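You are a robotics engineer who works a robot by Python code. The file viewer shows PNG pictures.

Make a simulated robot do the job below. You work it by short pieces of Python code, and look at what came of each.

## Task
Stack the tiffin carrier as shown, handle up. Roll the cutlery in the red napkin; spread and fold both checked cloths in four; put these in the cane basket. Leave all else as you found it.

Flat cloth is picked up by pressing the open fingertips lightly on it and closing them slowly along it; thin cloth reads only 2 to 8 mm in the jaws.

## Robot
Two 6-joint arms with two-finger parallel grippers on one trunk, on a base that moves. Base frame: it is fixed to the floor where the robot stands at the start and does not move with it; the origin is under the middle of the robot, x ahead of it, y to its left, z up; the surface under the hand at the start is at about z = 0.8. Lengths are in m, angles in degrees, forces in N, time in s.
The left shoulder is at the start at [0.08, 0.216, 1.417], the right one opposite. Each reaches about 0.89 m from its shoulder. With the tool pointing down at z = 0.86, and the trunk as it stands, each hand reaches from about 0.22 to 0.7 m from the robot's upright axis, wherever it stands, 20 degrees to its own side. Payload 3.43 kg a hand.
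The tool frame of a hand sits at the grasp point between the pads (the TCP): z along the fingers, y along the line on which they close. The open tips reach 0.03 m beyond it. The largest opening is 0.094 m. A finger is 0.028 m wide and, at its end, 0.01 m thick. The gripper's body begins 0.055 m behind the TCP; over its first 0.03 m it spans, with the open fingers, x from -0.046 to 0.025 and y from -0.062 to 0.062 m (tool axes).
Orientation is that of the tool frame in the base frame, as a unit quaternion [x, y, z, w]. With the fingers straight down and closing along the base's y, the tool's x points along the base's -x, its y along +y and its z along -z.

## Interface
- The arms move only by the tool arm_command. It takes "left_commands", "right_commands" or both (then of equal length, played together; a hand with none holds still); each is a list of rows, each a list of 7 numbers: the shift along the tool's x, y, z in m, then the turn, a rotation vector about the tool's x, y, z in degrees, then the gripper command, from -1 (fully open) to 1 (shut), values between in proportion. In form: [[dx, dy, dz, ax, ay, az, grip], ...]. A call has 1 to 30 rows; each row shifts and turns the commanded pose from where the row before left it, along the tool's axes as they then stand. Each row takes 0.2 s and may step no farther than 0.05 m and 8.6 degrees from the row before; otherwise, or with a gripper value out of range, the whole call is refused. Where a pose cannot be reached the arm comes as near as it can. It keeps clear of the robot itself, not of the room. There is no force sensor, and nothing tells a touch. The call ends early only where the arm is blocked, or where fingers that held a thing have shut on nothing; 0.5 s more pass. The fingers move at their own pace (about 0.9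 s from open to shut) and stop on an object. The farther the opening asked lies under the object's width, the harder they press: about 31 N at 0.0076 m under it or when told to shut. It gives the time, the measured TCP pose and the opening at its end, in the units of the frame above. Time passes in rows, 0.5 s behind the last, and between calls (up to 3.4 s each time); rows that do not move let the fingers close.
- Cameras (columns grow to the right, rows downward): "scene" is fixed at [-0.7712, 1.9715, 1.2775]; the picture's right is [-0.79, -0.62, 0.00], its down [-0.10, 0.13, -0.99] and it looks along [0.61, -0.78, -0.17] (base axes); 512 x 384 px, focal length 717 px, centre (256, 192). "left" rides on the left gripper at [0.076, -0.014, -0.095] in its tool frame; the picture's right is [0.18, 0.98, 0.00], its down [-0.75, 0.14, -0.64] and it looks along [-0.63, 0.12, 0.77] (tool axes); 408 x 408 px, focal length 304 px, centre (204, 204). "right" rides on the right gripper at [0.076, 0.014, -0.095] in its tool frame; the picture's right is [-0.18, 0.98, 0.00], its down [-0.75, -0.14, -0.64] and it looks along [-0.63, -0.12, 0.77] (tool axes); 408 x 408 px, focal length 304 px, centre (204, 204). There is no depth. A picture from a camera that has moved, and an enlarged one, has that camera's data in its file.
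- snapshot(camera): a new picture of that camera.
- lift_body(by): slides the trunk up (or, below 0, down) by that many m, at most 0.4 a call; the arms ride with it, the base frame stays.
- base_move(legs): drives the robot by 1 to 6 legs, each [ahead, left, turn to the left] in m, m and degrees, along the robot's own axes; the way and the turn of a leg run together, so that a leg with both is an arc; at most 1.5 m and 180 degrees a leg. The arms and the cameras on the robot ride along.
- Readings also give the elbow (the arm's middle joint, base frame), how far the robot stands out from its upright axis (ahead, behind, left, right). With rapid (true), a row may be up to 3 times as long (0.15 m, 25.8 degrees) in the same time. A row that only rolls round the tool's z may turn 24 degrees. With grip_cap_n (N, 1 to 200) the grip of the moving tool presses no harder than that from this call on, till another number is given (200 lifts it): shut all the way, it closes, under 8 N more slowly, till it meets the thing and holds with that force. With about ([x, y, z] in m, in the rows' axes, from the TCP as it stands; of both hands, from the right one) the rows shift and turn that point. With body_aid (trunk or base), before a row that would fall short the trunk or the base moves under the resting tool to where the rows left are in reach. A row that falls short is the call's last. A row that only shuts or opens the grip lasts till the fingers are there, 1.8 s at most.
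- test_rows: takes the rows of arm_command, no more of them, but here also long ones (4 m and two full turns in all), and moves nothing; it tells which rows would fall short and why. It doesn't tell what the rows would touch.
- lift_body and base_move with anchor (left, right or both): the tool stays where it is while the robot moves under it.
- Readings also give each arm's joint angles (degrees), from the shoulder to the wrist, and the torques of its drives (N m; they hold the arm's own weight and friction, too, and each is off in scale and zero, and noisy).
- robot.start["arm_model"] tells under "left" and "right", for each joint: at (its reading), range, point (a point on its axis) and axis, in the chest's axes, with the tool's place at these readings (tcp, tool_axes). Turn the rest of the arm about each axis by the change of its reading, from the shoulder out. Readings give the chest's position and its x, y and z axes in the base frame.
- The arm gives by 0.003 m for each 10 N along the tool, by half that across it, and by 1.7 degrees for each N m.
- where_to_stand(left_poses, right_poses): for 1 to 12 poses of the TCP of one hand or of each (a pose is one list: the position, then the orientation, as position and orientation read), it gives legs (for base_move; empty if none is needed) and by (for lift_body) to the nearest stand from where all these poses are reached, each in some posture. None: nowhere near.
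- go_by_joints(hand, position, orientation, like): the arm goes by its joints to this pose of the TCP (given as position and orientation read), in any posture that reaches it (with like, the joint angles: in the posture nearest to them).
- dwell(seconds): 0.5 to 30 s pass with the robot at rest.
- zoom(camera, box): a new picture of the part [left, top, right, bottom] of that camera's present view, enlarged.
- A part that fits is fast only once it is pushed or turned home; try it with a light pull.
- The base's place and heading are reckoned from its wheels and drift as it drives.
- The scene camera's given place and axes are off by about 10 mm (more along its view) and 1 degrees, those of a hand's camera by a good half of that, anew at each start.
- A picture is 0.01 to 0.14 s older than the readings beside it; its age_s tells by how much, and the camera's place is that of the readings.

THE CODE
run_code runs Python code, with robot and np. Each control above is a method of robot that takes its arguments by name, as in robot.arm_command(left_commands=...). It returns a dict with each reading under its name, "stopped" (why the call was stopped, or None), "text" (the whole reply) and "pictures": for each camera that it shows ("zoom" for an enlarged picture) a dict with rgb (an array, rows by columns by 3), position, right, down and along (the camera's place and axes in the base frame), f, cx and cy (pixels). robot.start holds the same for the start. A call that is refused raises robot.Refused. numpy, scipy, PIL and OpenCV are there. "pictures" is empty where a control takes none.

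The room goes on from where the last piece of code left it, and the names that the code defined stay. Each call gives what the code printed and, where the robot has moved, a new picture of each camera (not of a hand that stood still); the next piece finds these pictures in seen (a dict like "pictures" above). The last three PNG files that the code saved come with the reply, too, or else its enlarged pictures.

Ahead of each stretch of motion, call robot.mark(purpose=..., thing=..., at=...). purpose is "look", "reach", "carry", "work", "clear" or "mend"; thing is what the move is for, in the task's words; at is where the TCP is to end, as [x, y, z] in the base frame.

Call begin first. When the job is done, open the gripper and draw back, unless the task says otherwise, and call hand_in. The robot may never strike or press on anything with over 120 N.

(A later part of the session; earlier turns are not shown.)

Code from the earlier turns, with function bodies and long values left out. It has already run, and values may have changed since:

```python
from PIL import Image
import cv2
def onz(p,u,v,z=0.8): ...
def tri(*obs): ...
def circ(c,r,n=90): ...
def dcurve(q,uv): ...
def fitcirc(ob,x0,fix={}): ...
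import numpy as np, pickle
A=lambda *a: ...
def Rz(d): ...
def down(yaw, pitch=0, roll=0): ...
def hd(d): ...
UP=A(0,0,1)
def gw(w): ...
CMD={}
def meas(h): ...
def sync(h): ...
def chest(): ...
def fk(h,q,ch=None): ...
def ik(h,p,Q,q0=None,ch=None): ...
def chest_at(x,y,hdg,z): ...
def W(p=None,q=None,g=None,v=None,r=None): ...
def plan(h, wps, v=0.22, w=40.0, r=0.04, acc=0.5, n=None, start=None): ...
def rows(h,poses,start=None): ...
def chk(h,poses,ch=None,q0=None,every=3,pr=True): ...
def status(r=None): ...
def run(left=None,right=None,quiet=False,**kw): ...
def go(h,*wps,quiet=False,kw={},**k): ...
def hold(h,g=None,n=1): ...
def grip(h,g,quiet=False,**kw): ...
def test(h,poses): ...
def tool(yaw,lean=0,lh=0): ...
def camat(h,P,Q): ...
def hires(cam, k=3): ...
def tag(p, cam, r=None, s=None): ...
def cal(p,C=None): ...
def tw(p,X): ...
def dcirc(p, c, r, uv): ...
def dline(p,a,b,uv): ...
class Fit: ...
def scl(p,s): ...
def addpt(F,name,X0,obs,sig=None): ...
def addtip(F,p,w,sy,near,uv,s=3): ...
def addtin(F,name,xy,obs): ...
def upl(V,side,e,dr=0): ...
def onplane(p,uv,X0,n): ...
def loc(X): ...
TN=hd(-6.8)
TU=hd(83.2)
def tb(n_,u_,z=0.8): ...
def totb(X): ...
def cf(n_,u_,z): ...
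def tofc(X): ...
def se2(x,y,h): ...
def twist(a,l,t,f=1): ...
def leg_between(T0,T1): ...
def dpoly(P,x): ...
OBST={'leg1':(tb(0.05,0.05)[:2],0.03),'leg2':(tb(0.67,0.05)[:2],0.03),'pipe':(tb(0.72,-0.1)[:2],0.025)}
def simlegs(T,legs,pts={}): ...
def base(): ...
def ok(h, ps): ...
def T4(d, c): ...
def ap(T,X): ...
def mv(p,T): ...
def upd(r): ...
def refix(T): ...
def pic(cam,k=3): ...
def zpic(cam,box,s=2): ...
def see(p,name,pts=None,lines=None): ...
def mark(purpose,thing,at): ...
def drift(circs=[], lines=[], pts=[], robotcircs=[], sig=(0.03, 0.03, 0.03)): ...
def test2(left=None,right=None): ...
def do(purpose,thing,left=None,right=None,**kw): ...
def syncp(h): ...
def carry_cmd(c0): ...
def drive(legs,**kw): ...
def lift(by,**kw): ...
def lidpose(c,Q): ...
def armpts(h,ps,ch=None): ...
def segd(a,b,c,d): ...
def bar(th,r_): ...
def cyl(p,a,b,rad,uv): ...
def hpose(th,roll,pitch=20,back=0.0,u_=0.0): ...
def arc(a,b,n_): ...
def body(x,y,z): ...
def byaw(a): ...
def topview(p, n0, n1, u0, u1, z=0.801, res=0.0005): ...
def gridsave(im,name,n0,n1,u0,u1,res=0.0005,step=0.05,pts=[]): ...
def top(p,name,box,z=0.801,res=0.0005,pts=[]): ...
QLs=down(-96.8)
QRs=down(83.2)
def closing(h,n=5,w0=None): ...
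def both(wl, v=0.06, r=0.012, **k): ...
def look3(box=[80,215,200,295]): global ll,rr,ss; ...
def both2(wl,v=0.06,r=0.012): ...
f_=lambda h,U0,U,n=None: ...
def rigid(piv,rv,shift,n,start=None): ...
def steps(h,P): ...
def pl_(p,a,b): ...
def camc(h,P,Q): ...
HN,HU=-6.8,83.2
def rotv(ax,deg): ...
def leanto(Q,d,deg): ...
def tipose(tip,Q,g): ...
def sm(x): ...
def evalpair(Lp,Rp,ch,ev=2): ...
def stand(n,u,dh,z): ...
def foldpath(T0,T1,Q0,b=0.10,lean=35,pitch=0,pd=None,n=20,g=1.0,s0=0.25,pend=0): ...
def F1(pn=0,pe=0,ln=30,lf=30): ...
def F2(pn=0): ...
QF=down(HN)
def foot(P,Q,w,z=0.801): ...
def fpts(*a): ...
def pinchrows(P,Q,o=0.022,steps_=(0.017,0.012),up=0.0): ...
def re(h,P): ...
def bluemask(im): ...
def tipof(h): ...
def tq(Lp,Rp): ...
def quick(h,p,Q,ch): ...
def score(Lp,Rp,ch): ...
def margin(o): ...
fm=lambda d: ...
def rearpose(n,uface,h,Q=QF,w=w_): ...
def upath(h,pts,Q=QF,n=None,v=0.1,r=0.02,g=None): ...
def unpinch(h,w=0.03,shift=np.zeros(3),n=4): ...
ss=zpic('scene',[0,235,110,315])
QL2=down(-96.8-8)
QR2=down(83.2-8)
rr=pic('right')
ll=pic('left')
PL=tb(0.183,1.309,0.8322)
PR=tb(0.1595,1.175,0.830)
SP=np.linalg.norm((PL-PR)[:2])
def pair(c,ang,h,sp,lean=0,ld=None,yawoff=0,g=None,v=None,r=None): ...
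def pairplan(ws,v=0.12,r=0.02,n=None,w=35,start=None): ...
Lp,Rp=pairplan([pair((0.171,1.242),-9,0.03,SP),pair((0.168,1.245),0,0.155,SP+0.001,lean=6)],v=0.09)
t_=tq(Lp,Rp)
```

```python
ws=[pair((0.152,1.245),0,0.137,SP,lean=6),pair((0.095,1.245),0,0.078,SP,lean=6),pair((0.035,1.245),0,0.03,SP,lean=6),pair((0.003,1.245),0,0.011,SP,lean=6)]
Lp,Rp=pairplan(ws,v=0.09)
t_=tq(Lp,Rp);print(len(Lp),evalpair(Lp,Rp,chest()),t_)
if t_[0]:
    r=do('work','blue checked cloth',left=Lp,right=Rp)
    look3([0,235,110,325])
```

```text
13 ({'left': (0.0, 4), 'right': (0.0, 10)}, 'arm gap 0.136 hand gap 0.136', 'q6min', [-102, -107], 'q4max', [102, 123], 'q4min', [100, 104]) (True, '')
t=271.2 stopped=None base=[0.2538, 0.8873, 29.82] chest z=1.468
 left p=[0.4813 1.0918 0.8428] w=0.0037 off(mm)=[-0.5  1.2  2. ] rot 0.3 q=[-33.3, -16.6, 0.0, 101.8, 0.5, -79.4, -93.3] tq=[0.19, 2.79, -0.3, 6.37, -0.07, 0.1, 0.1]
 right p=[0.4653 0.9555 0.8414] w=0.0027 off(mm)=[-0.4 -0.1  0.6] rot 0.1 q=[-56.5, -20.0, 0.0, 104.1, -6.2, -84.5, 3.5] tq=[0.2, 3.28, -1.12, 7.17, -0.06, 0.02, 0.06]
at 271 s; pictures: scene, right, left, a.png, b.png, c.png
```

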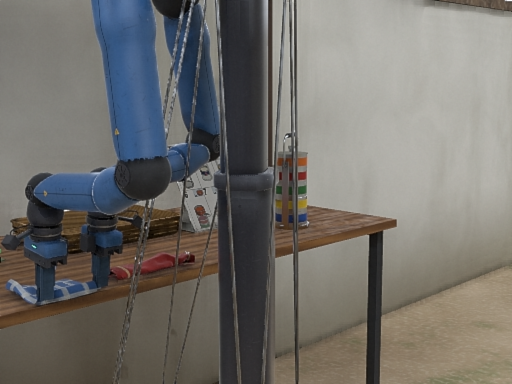

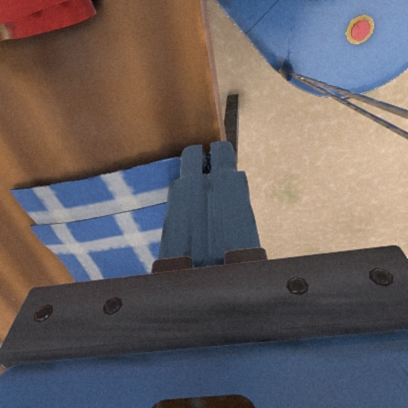

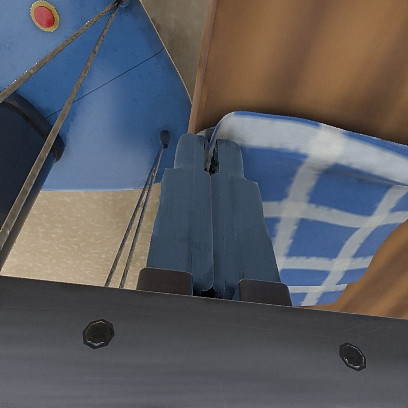

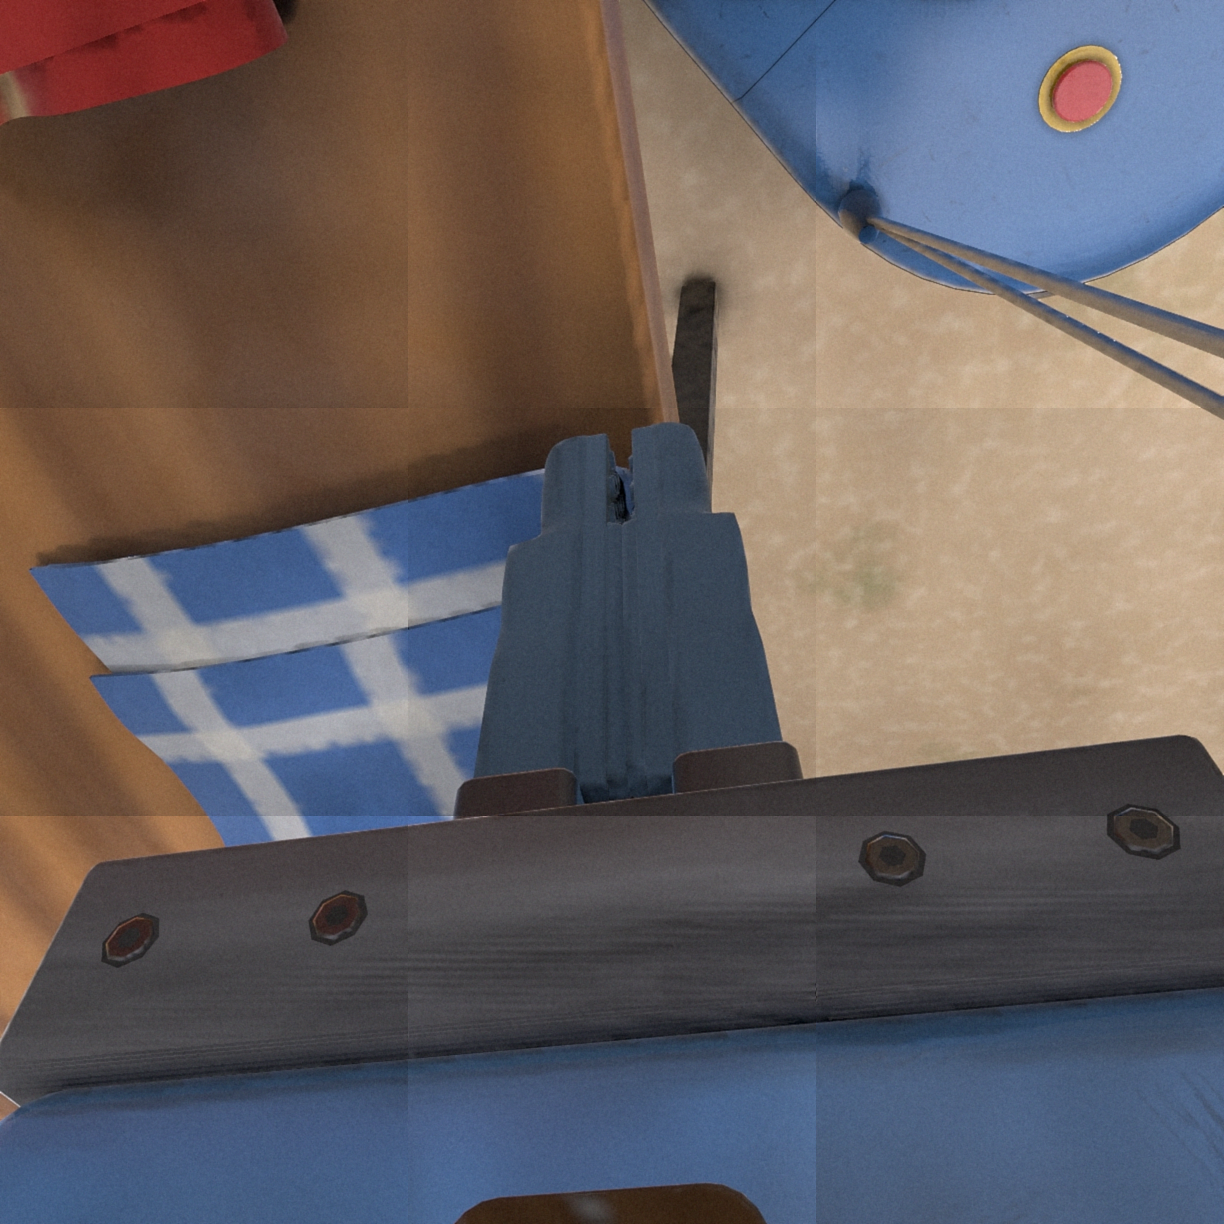

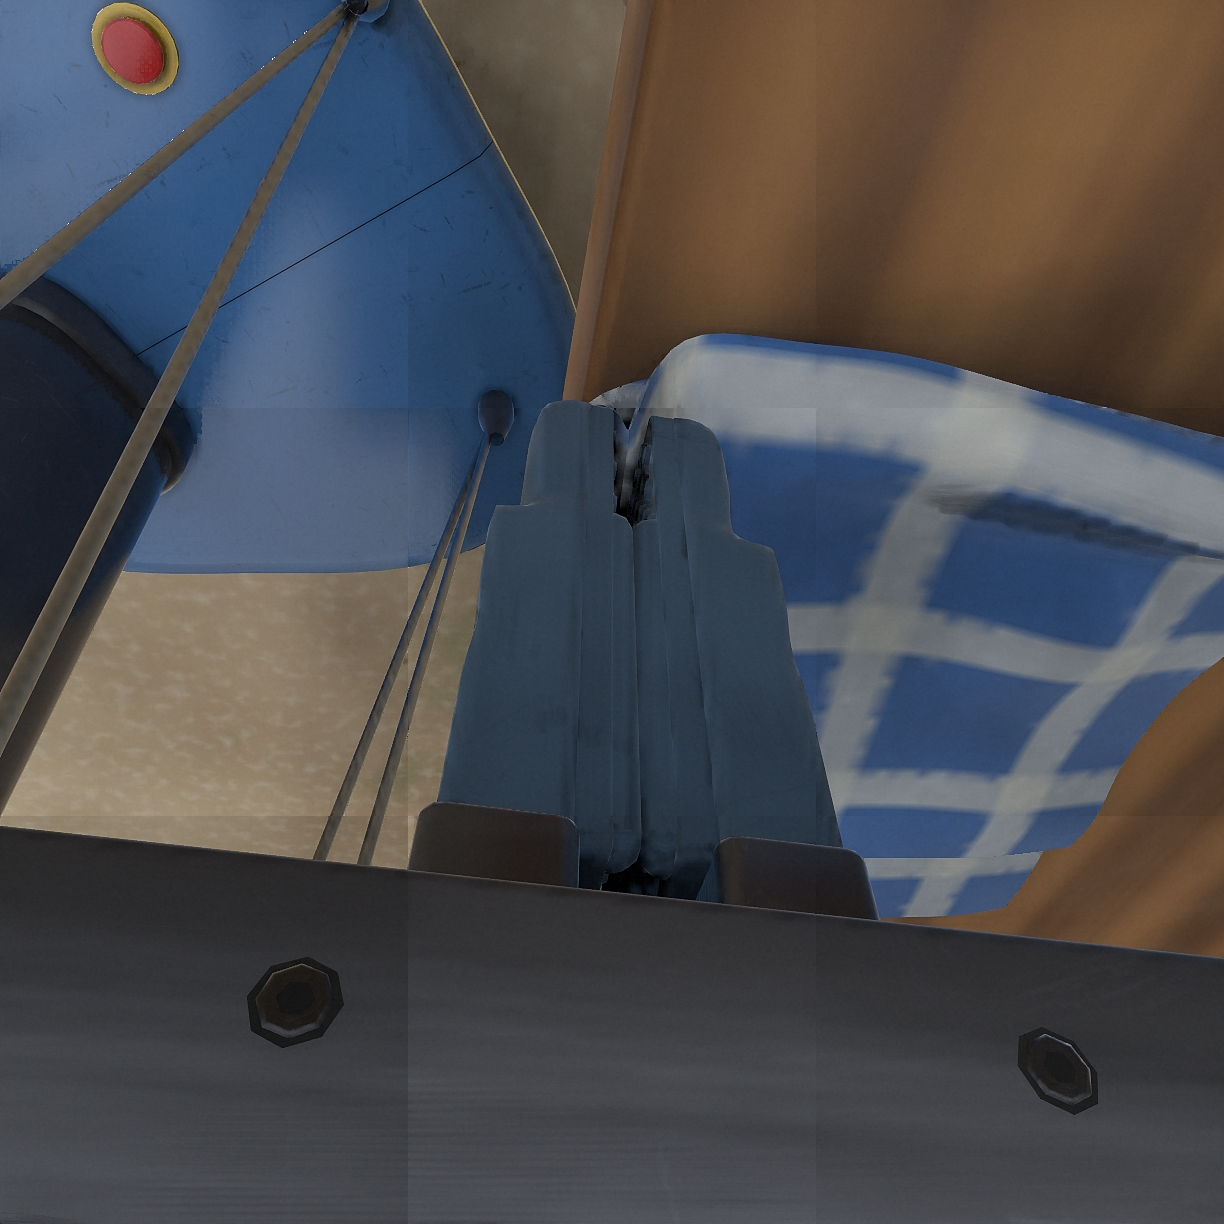

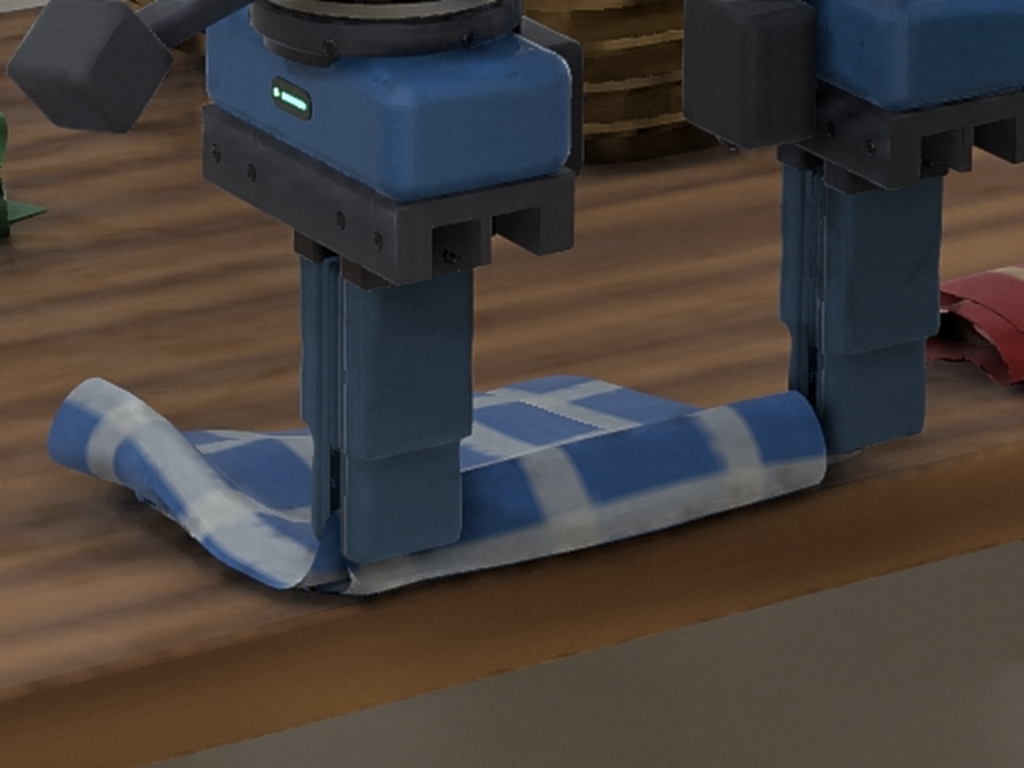

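```python
def rel(h,w,up=0.004,sh=np.zeros(3),n=3):
    p,Q,g=CMD[h]; return [(p+(UP*up+sh)*k/n,Q,gw(w)) for k in range(1,n+1)]
L1=rel('left',0.035,sh=-TN*0.004);R1=rel('right',0.035,sh=-TN*0.003)
L2=plan('left',[W(L1[-1][0]+UP*0.05),W(tb(0.05,1.36,0.96),down(-55,8),g=gw(0.045))],v=0.14,start=L1[-1],n=9)
R2=plan('right',[W(R1[-1][0]+UP*0.05+TN*0.004),W(tb(0.07,1.16,0.96),down(45,10),g=gw(0.045))],v=0.14,start=R1[-1],n=9)
t_=tq(L1+L2,R1+R2);print(evalpair(L1+L2,R1+R2,chest()),t_,steps('left',L1+L2),steps('right',R1+R2))
if t_[0]:
    r=do('clear','blue checked cloth',left=L1+L2,right=R1+R2)
    look3([0,245,110,325])
```

```text
Traceback (most recent call last):
  File "code112", line 6, in <module>
    t_=tq(L1+L2,R1+R2);print(evalpair(L1+L2,R1+R2,chest()),t_,steps('left',L1+L2),steps('right',R1+R2))
                             ~~~~~~~~^^^^^^^^^^^^^^^^^^^^^
  File "code84", line 8, in evalpair
    p_,Q_,g_=P[k]
             ~^^^
IndexError: list index out of range
at 271 s; pictures: scene
```

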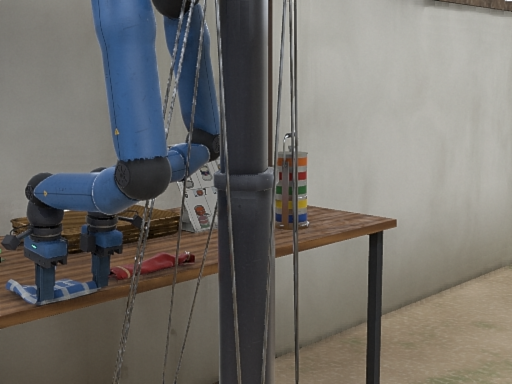

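```python
def plan2(wl,wr,sl=None,sr=None,n=None,**kw):
    a=plan('left',wl,start=sl,n=n,**kw);b=plan('right',wr,start=sr,n=n,**kw);m=max(len(a),len(b))
    return plan('left',wl,start=sl,n=m,**kw),plan('right',wr,start=sr,n=m,**kw)
L2,R2=plan2([W(L1[-1][0]+UP*0.05),W(tb(0.05,1.36,0.96),down(-55,8),g=gw(0.045))],[W(R1[-1][0]+UP*0.05+TN*0.004),W(tb(0.07,1.16,0.96),down(45,10),g=gw(0.045))],L1[-1],R1[-1],v=0.14)
t_=tq(L1+L2,R1+R2);print(len(L2),evalpair(L1+L2,R1+R2,chest()),t_,steps('left',L1+L2),steps('right',R1+R2))
if t_[0]:
    r=do('clear','blue checked cloth',left=L1+L2,right=R1+R2)
    look3([0,245,110,325])
```

```text
12 ({'left': (0.0, 14), 'right': (0.0, 4)}, 'arm gap 0.136 hand gap 0.136', 'q6min', [-104, -94], 'q4max', [114, 130], 'q4min', [102, 104]) (True, '') (np.float64(0.02426361821090833), np.float64(4.77418791341187)) (np.float64(0.022970023011452206), np.float64(4.514414390011967))
t=274.6 stopped=None base=[0.2538, 0.8873, 29.82] chest z=1.468
 left p=[0.5365 1.1328 0.9615] w=0.0449 off(mm)=[-0.6  1.4  1.5] rot 0.2 q=[-21.2, -6.8, 0.0, 114.5, 7.3, -103.9, -61.5] tq=[-0.45, 5.4, -0.17, 7.43, 0.22, 0.21, 0.06]
 right p=[0.5332 0.9308 0.9601] w=0.0445 off(mm)=[-0.1  0.4  0.1] rot 0.3 q=[-35.2, -26.9, 0.0, 129.7, -3.2, -93.1, 19.2] tq=[-1.07, 1.1, -1.58, 7.76, -0.12, 0.33, -0.07]
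at 275 s; pictures: scene, right, left, a.png, b.png, c.png
```

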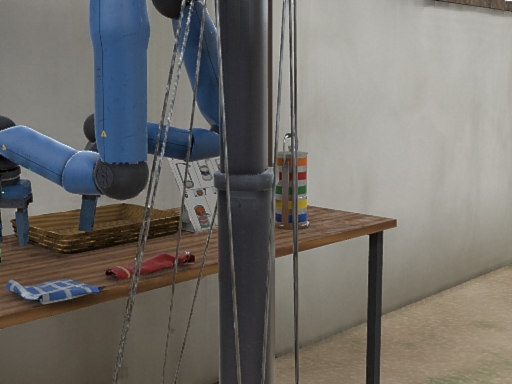

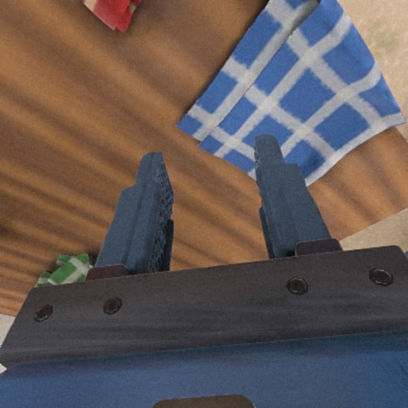

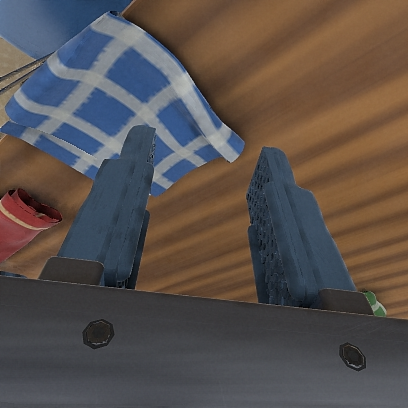

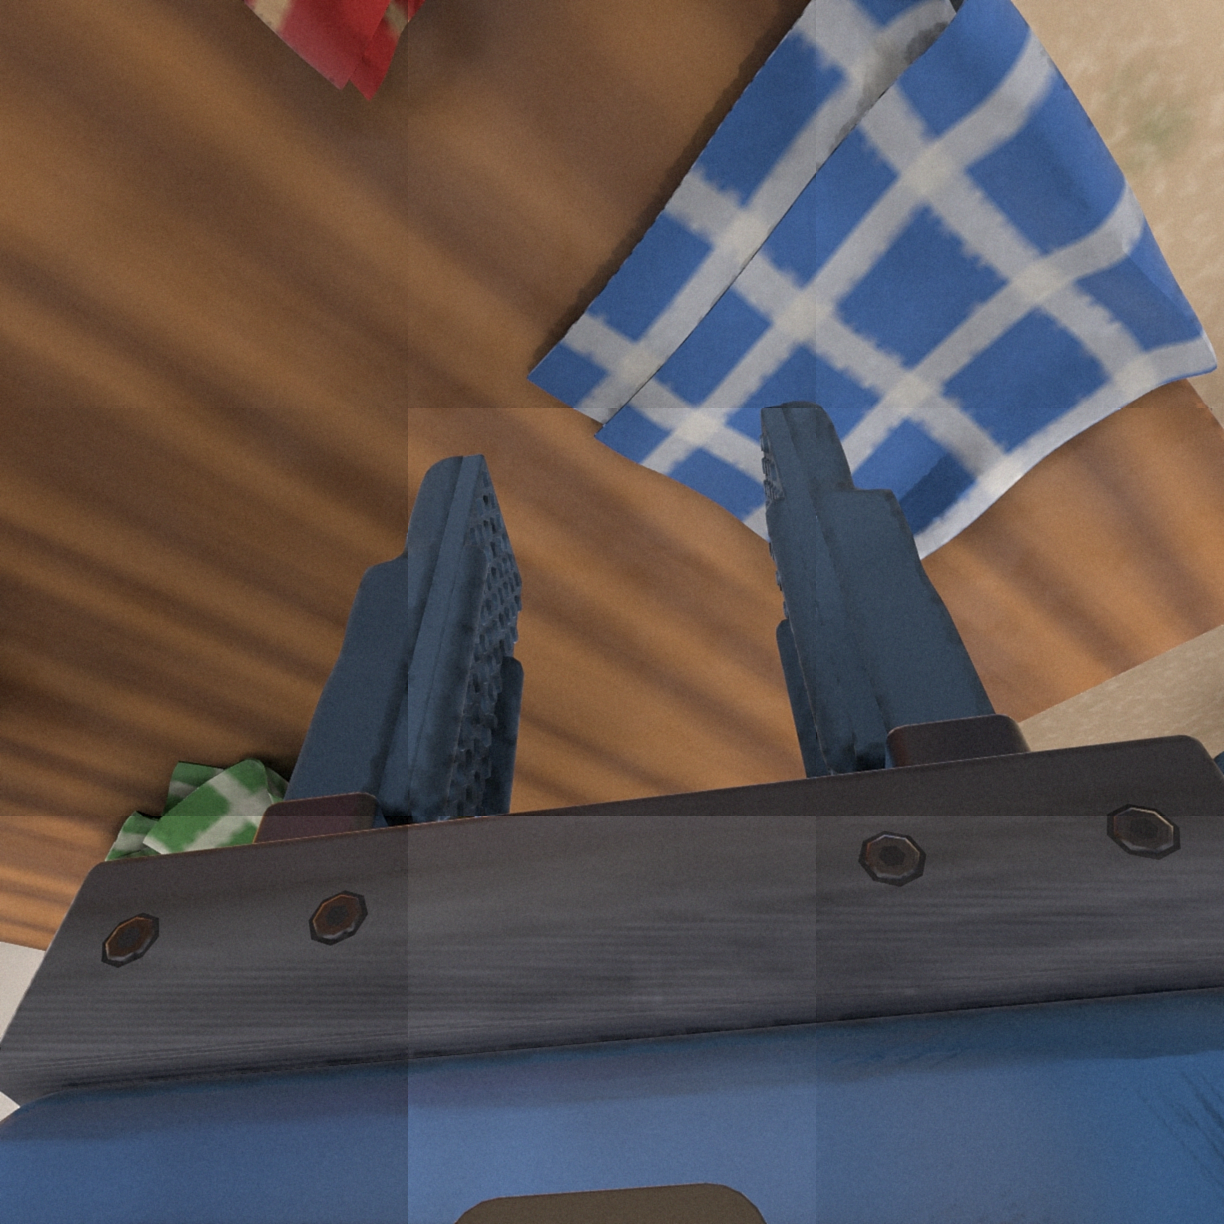

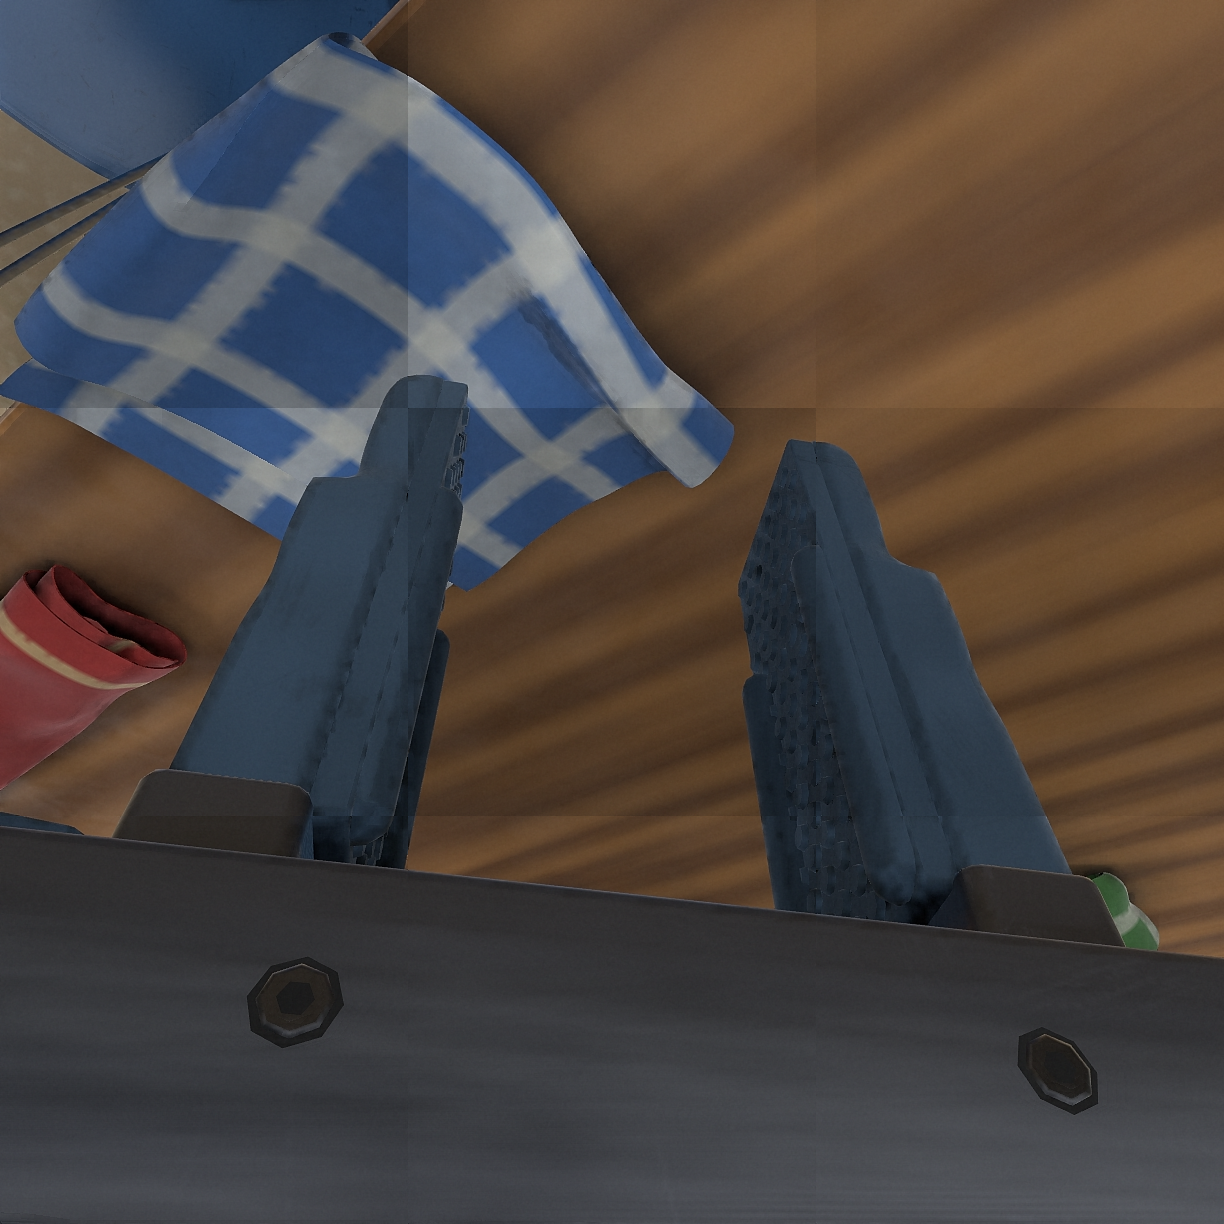

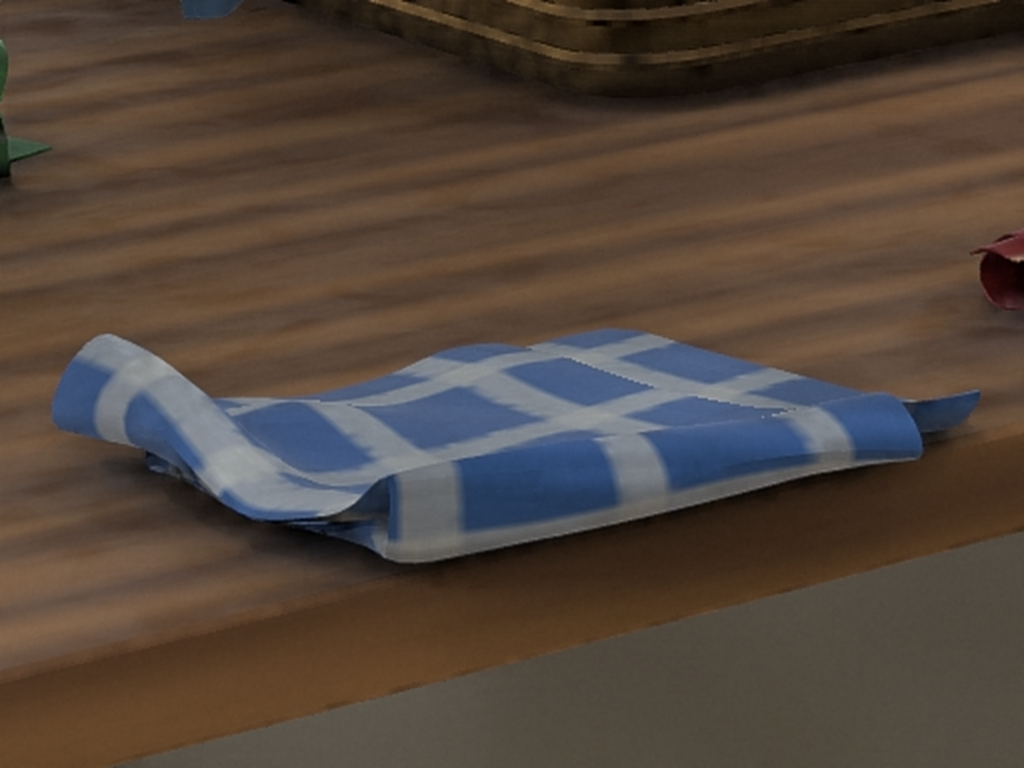

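```python
cl=camc('left',A([0.5147,0.9946,0.8389]),QF)
print([totb(onz(cl,u,v,0.0)).round(3) for u,v in [(860,14),(843,55),(880,20)]])
cr=camc('right',A([0.4653,0.9555,0.8414]),leanto(QRs,TN,6))
print([totb(onz(cr,u,v,0.0)).round(3) for u,v in [(683,284),(715,281)]])
top(ll,'a.png',(-0.06,0.22,1.12,1.40),0.808,0.0004)
top(rr,'b.png',(-0.06,0.22,1.12,1.40),0.808,0.0004)
BL0=(ll,rr,ss)
for nm,a,b in [('E2 right inner',(cal(ll),0,390),(cal(ss),978,392)),('E1 far top',(cal(ll),695,487),(cal(ss),112,335)),('centre',(cal(ll),340,35),(cal(ss),390,476))]:
    X,e=tri(a,b);print(nm,totb(X).round(4),np.round(e,4))
```

```text
[array([0.032, 1.435, 0.   ]), array([0.064, 1.43 , 0.   ]), array([0.033, 1.453, 0.   ])]
[array([0.059, 1.43 , 0.   ]), array([0.026, 1.431, 0.   ])]
E2 right inner [-0.0102  1.1761  0.8144] [0. 0.]
E1 far top [0.1294 1.3258 0.8314] [0.0005 0.0005]
centre [-0.0095  1.331   0.8269] [0.0009 0.0009]
at 275 s; pictures: a.png, b.png
```

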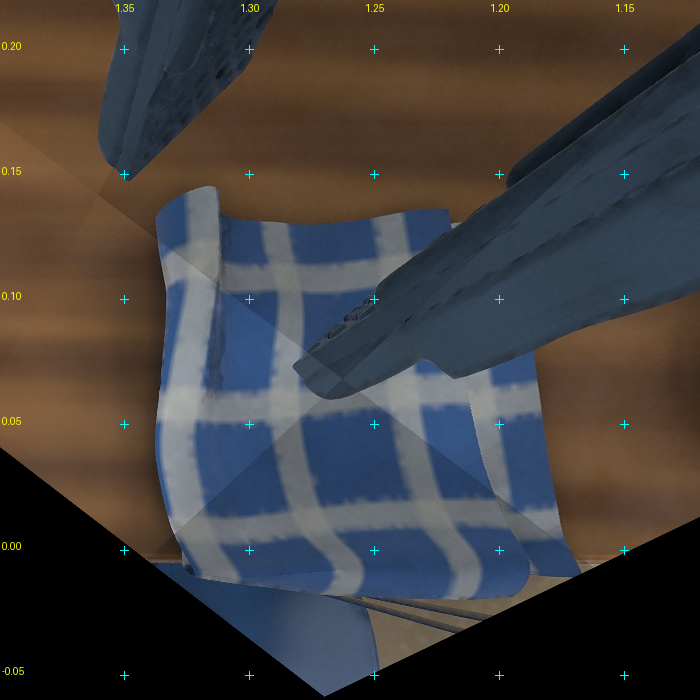

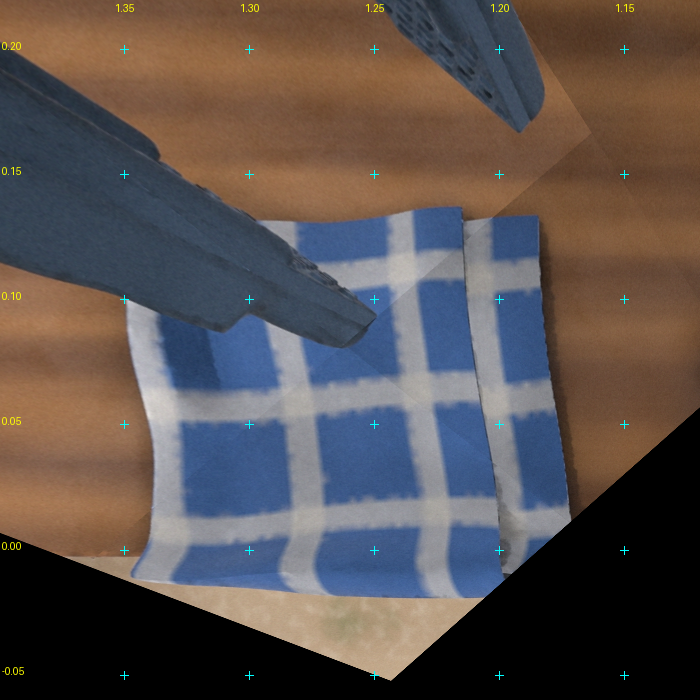

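```python
OBST['legL']=(tb(0.046,1.446,0)[:2],0.022)
def tstand(n,u,dh): p=tb(n,u,0); return se2(p[0],p[1],HN+dh)
lg=leg_between(base(),tstand(-0.195,1.15,12)); print(lg); simlegs(base(),[lg])
def P2(c,ang,h,sp,lean=0,ld=None):
    Rr=Rz(ang); b=Rr.apply(TU); C=tb(c[0],c[1],0.8+h); out=[]
    for s,yw in((1,-96.8),(-1,83.2)):
        Q=down(yw+ang)
        if lean: Q=leanto(Q,Rr.apply(TN) if ld is None else ld,lean)
        out.append(tipose(C+b*s*sp/2,Q,1))
    return out
cases={'A,B':[tipose(tb(0.397,1.307,0.8),QLs,1),tipose(tb(0.43,1.16,0.8),QRs,1)],
 'hang':P2((0.49,1.29),0,0.31,0.27,50),'hang2':P2((0.40,1.29),0,0.32,0.27,45),'mid lay':P2((0.33,1.29),0,0.13,0.27,25),'end lay':P2((0.21,1.29),0,0.0,0.27,0),
 'mid pinch':P2((0.33,1.29),0,0,0.27),'mid hang':P2((0.33,1.29),0,0.16,0.27,10),
 'rot hang':P2((0.32,1.34),70,0.16,0.27,15,TN),'rot lay':P2((0.32,1.22),70,0.0,0.27,0),'rot hang b':P2((0.32,1.22),70,0.16,0.27,15,TN),'rot lay b':P2((0.32,1.36),70,0.0,0.27,0),
 'f2 pinch':P2((0.32,1.29),-20,0,0.13),'f2 hang':P2((0.32,1.29),0,0.2,0.13,15)}
for z in (1.40,1.36):
  ch=stand(-0.195,1.15,12,z); print(z)
  for k,(a,b) in cases.items():
    o=score([a],[b],ch); print('  ',k,fm(o))
```

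```text
[0.034172822091865354, 0.05742411765248786, -24.620000000000005]
[  0.034   0.057 -24.62 ] {'leg1': 0.782, 'leg2': 1.015, 'pipe': 1.256, 'legL': 0.046} wall 0.625 end [0.269 0.952] 5.2
1.4
   A,B {'q1L': 19.234, 'q1R': 10.185, 'D': 0.671, 'q6': 74.431, 'gap': 0.151}
   hang {'q1L': 6.299, 'q1R': 15.604, 'D': 0.494, 'q6': 79.26, 'gap': 0.269}
   hang2 {'q1L': 5.21, 'q1R': 21.15, 'D': 0.414, 'q6': 94.143, 'gap': 0.269}
   mid lay {'q1L': 5.156, 'q1R': 21.422, 'D': 0.471, 'q6': 87.48, 'gap': 0.268}
   end lay {'q1L': 4.779, 'q1R': 23.313, 'D': 0.523, 'q6': 89.71, 'gap': 0.268}
   mid pinch {'q1L': 6.529, 'q1R': 14.42, 'D': 0.614, 'q6': 85.572, 'gap': 0.269}
   mid hang {'q1L': 6.038, 'q1R': 16.942, 'D': 0.499, 'q6': 106.048, 'gap': 0.269}
   rot hang {'q1L': 10.391, 'q1R': 24.473, 'D': 0.608, 'q6': 103.205, 'gap': 0.219}
   rot lay {'q1L': 29.481, 'q1R': 10.841, 'D': 0.671, 'q6': 89.195, 'gap': 0.197}
   rot hang b {'q1L': 32.812, 'q1R': 13.508, 'D': 0.55, 'q6': 103.833, 'gap': 0.185}
   rot lay b {'q1L': 7.446, 'q1R': 22.649, 'D': 0.729, 'q6': 180.0, 'gap': 0.0}
   f2 pinch {'q1L': 15.048, 'q1R': 24.507, 'D': 0.623, 'q6': 84.739, 'gap': 0.125}
   f2 hang {'q1L': 15.116, 'q1R': 27.166, 'D': 0.461, 'q6': 107.861, 'gap': 0.13}
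1.36
   A,B {'q1L': 19.234, 'q1R': 10.185, 'D': 0.65, 'q6': 83.146, 'gap': 0.151}
   hang {'q1L': 6.299, 'q1R': 15.604, 'D': 0.484, 'q6': 85.146, 'gap': 0.269}
   hang2 {'q1L': 5.21, 'q1R': 21.15, 'D': 0.405, 'q6': 100.685, 'gap': 0.269}
   mid lay {'q1L': 5.156, 'q1R': 21.422, 'D': 0.451, 'q6': 94.48, 'gap': 0.268}
   end lay {'q1L': 4.779, 'q1R': 23.313, 'D': 0.496, 'q6': 96.865, 'gap': 0.268}
   mid pinch {'q1L': 6.529, 'q1R': 14.42, 'D': 0.591, 'q6': 92.785, 'gap': 0.269}
   mid hang {'q1L': 6.038, 'q1R': 16.942, 'D': 0.484, 'q6': 112.762, 'gap': 0.269}
   rot hang {'q1L': 10.391, 'q1R': 24.473, 'D': 0.595, 'q6': 111.344, 'gap': 0.217}
   rot lay {'q1L': 29.481, 'q1R': 10.841, 'D': 0.65, 'q6': 96.326, 'gap': 0.187}
   rot hang b {'q1L': 32.812, 'q1R': 13.508, 'D': 0.536, 'q6': 111.655, 'gap': 0.183}
   rot lay b {'q1L': 7.446, 'q1R': 22.649, 'D': 0.709, 'q6': 180.0, 'gap': 0.0}
   f2 pinch {'q1L': 15.048, 'q1R': 24.507, 'D': 0.6, 'q6': 92.002, 'gap': 0.124}
   f2 hang {'q1L': 15.116, 'q1R': 27.166, 'D': 0.447, 'q6': 114.258, 'gap': 0.13}
at 275 s; pictures: none, as the robot has not moved
```

```python
robot.mark(purpose='reach',thing='green checked cloth',at=[float(x) for x in tb(0.397,1.307,0.83)])
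r=drive([lg]); assert r['stopped'] is None
sync('left');sync('right')
rr1=pic('right');ll1=pic('left')
Lp,Rp=plan2([W(tb(0.36,1.335,1.0),leanto(down(-80),TN,8),g=gw(0.042))],[W(tb(0.36,1.15,1.0),leanto(down(60),TN,8),g=gw(0.042))],v=0.2)
t_=tq(Lp,Rp);print(len(Lp),evalpair(Lp,Rp,chest()),t_,steps('left',Lp),steps('right',Rp))
top(ll1,'a.png',(-0.06,0.62,1.0,1.55),0.801,0.0008)
top(rr1,'b.png',(-0.06,0.62,1.0,1.55),0.801,0.0008)
```

```text
t=276.5 stopped=None base=[0.2695, 0.949, 5.42] chest z=1.468
 left p=[0.6272 1.0599 0.9616] w=0.0449 off(mm)=[-0.6  3.8  1.6] rot 0.2 q=[-21.2, -6.9, 0.0, 114.5, 7.3, -103.8, -61.6] tq=[0.11, 5.35, -0.01, 7.52, 0.27, 0.3, 0.05]
 right p=[0.5418 0.8769 0.9601] w=0.0445 off(mm)=[-0.4  2.7  0.1] rot 0.2 q=[-35.3, -27.0, 0.0, 129.7, -3.3, -93.1, 19.2] tq=[-0.15, 0.89, -0.7, 7.21, -0.05, 0.35, -0.07]
[0.42, 0.4, 0.38, 0.38] None
9 ({'left': (0.0, 2), 'right': (0.0, 2)}, 'arm gap 0.185 hand gap 0.185', 'q6min', [-104, -104], 'q4max', [114, 129], 'q4min', [82, 93]) (True, '') (np.float64(0.03187521911771995), np.float64(1.3666721494629903)) (np.float64(0.038859916851953114), np.float64(5.473825371778051))
at 276 s; pictures: scene, right, left, a.png, b.png
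```

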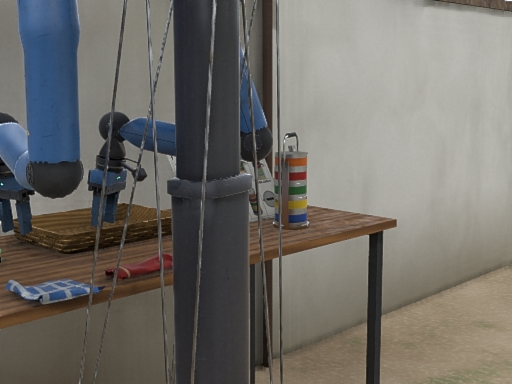

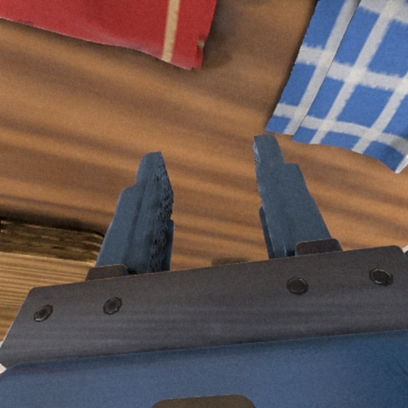

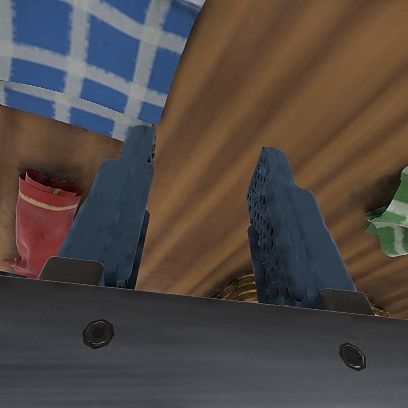

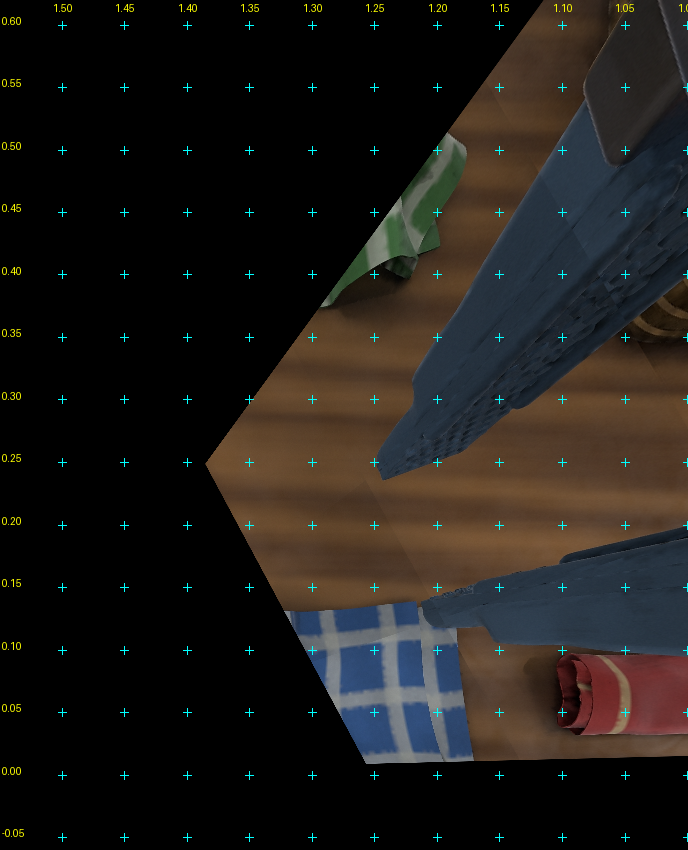

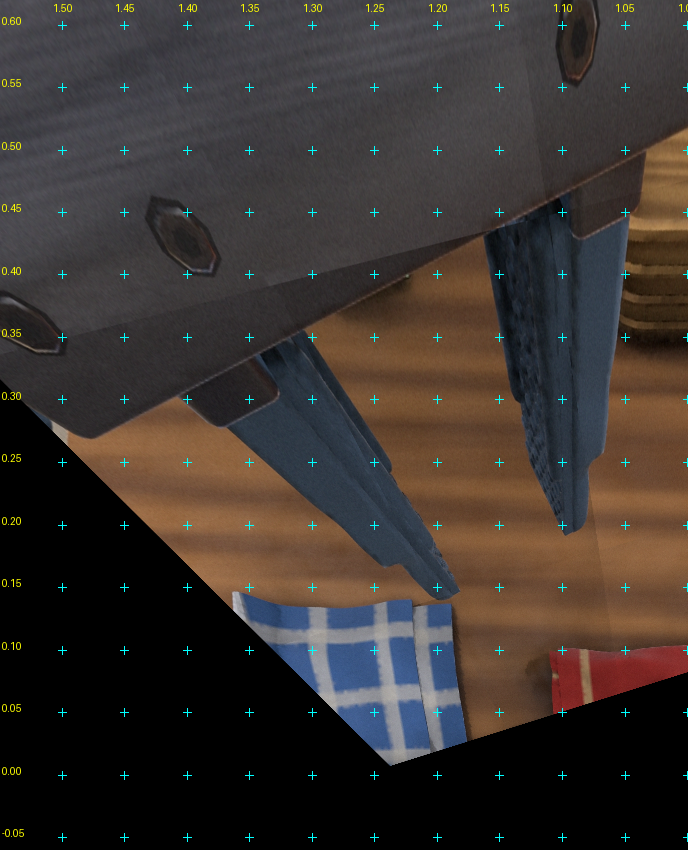

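```python
Lp,Rp=plan2([W(tb(0.375,1.335,1.0),leanto(down(-85),TN,5),g=gw(0.05))],[W(tb(0.40,1.15,1.0),leanto(down(70),TN,5),g=gw(0.05))],v=0.2)
t_=tq(Lp,Rp);print(t_); assert t_[0]
r=do('reach','green checked cloth',left=Lp,right=Rp)
rr1=pic('right');ll1=pic('left')
r=lift(-0.095); syncp('left');syncp('right')
rr=pic('right');ll=pic('left')
see(rr1,'a.png');see(ll1,'b.png')
im=np.hstack([cv2.resize(ll['rgb'],(816,816),interpolation=cv2.INTER_AREA),cv2.resize(rr['rgb'],(816,816),interpolation=cv2.INTER_AREA)]);Image.fromarray(im).save('c.png')
```

```text
(True, '')
t=279.0 stopped=None base=[0.2696, 0.9492, 5.42] chest z=1.468
 left p=[0.8569 1.0683 0.9999] w=0.0507 off(mm)=[ 0.   0.2 -0.1] rot 0.1 q=[-16.6, 28.5, 0.0, 74.8, -0.3, -98.4, -74.0] tq=[-0.12, 15.88, -0.35, 7.52, 0.08, 0.25, 0.09]
 right p=[0.8597 0.8821 1.0002] w=0.0507 off(mm)=[-0.1  0.7  0.2] rot 0.2 q=[-11.1, 23.9, 0.0, 82.3, -1.9, -101.8, -53.8] tq=[-0.58, 16.17, -1.08, 8.28, -0.13, 0.34, 0.02]
t=280.7 stopped=None base=[0.2697, 0.9492, 5.42] chest z=1.373
 left p=[0.8575 1.0683 0.9053] w=0.0507 off(mm)=[0.5 0.2 0. ] rot 0.1 q=[-16.6, 28.6, 0.0, 74.8, -0.3, -98.3, -74.0] tq=[0.01, 15.77, -0.27, 6.78, 0.13, 0.34, 0.04]
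 right p=[0.8604 0.882  0.9064] w=0.0507 off(mm)=[0.5 0.6 1.1] rot 0.2 q=[-11.1, 24.0, 0.0, 82.4, -1.9, -101.8, -53.8] tq=[-0.54, 16.46, -0.96, 7.09, -0.01, 0.27, -0.06]
at 281 s; pictures: scene, right, left, a.png, b.png, c.png
```

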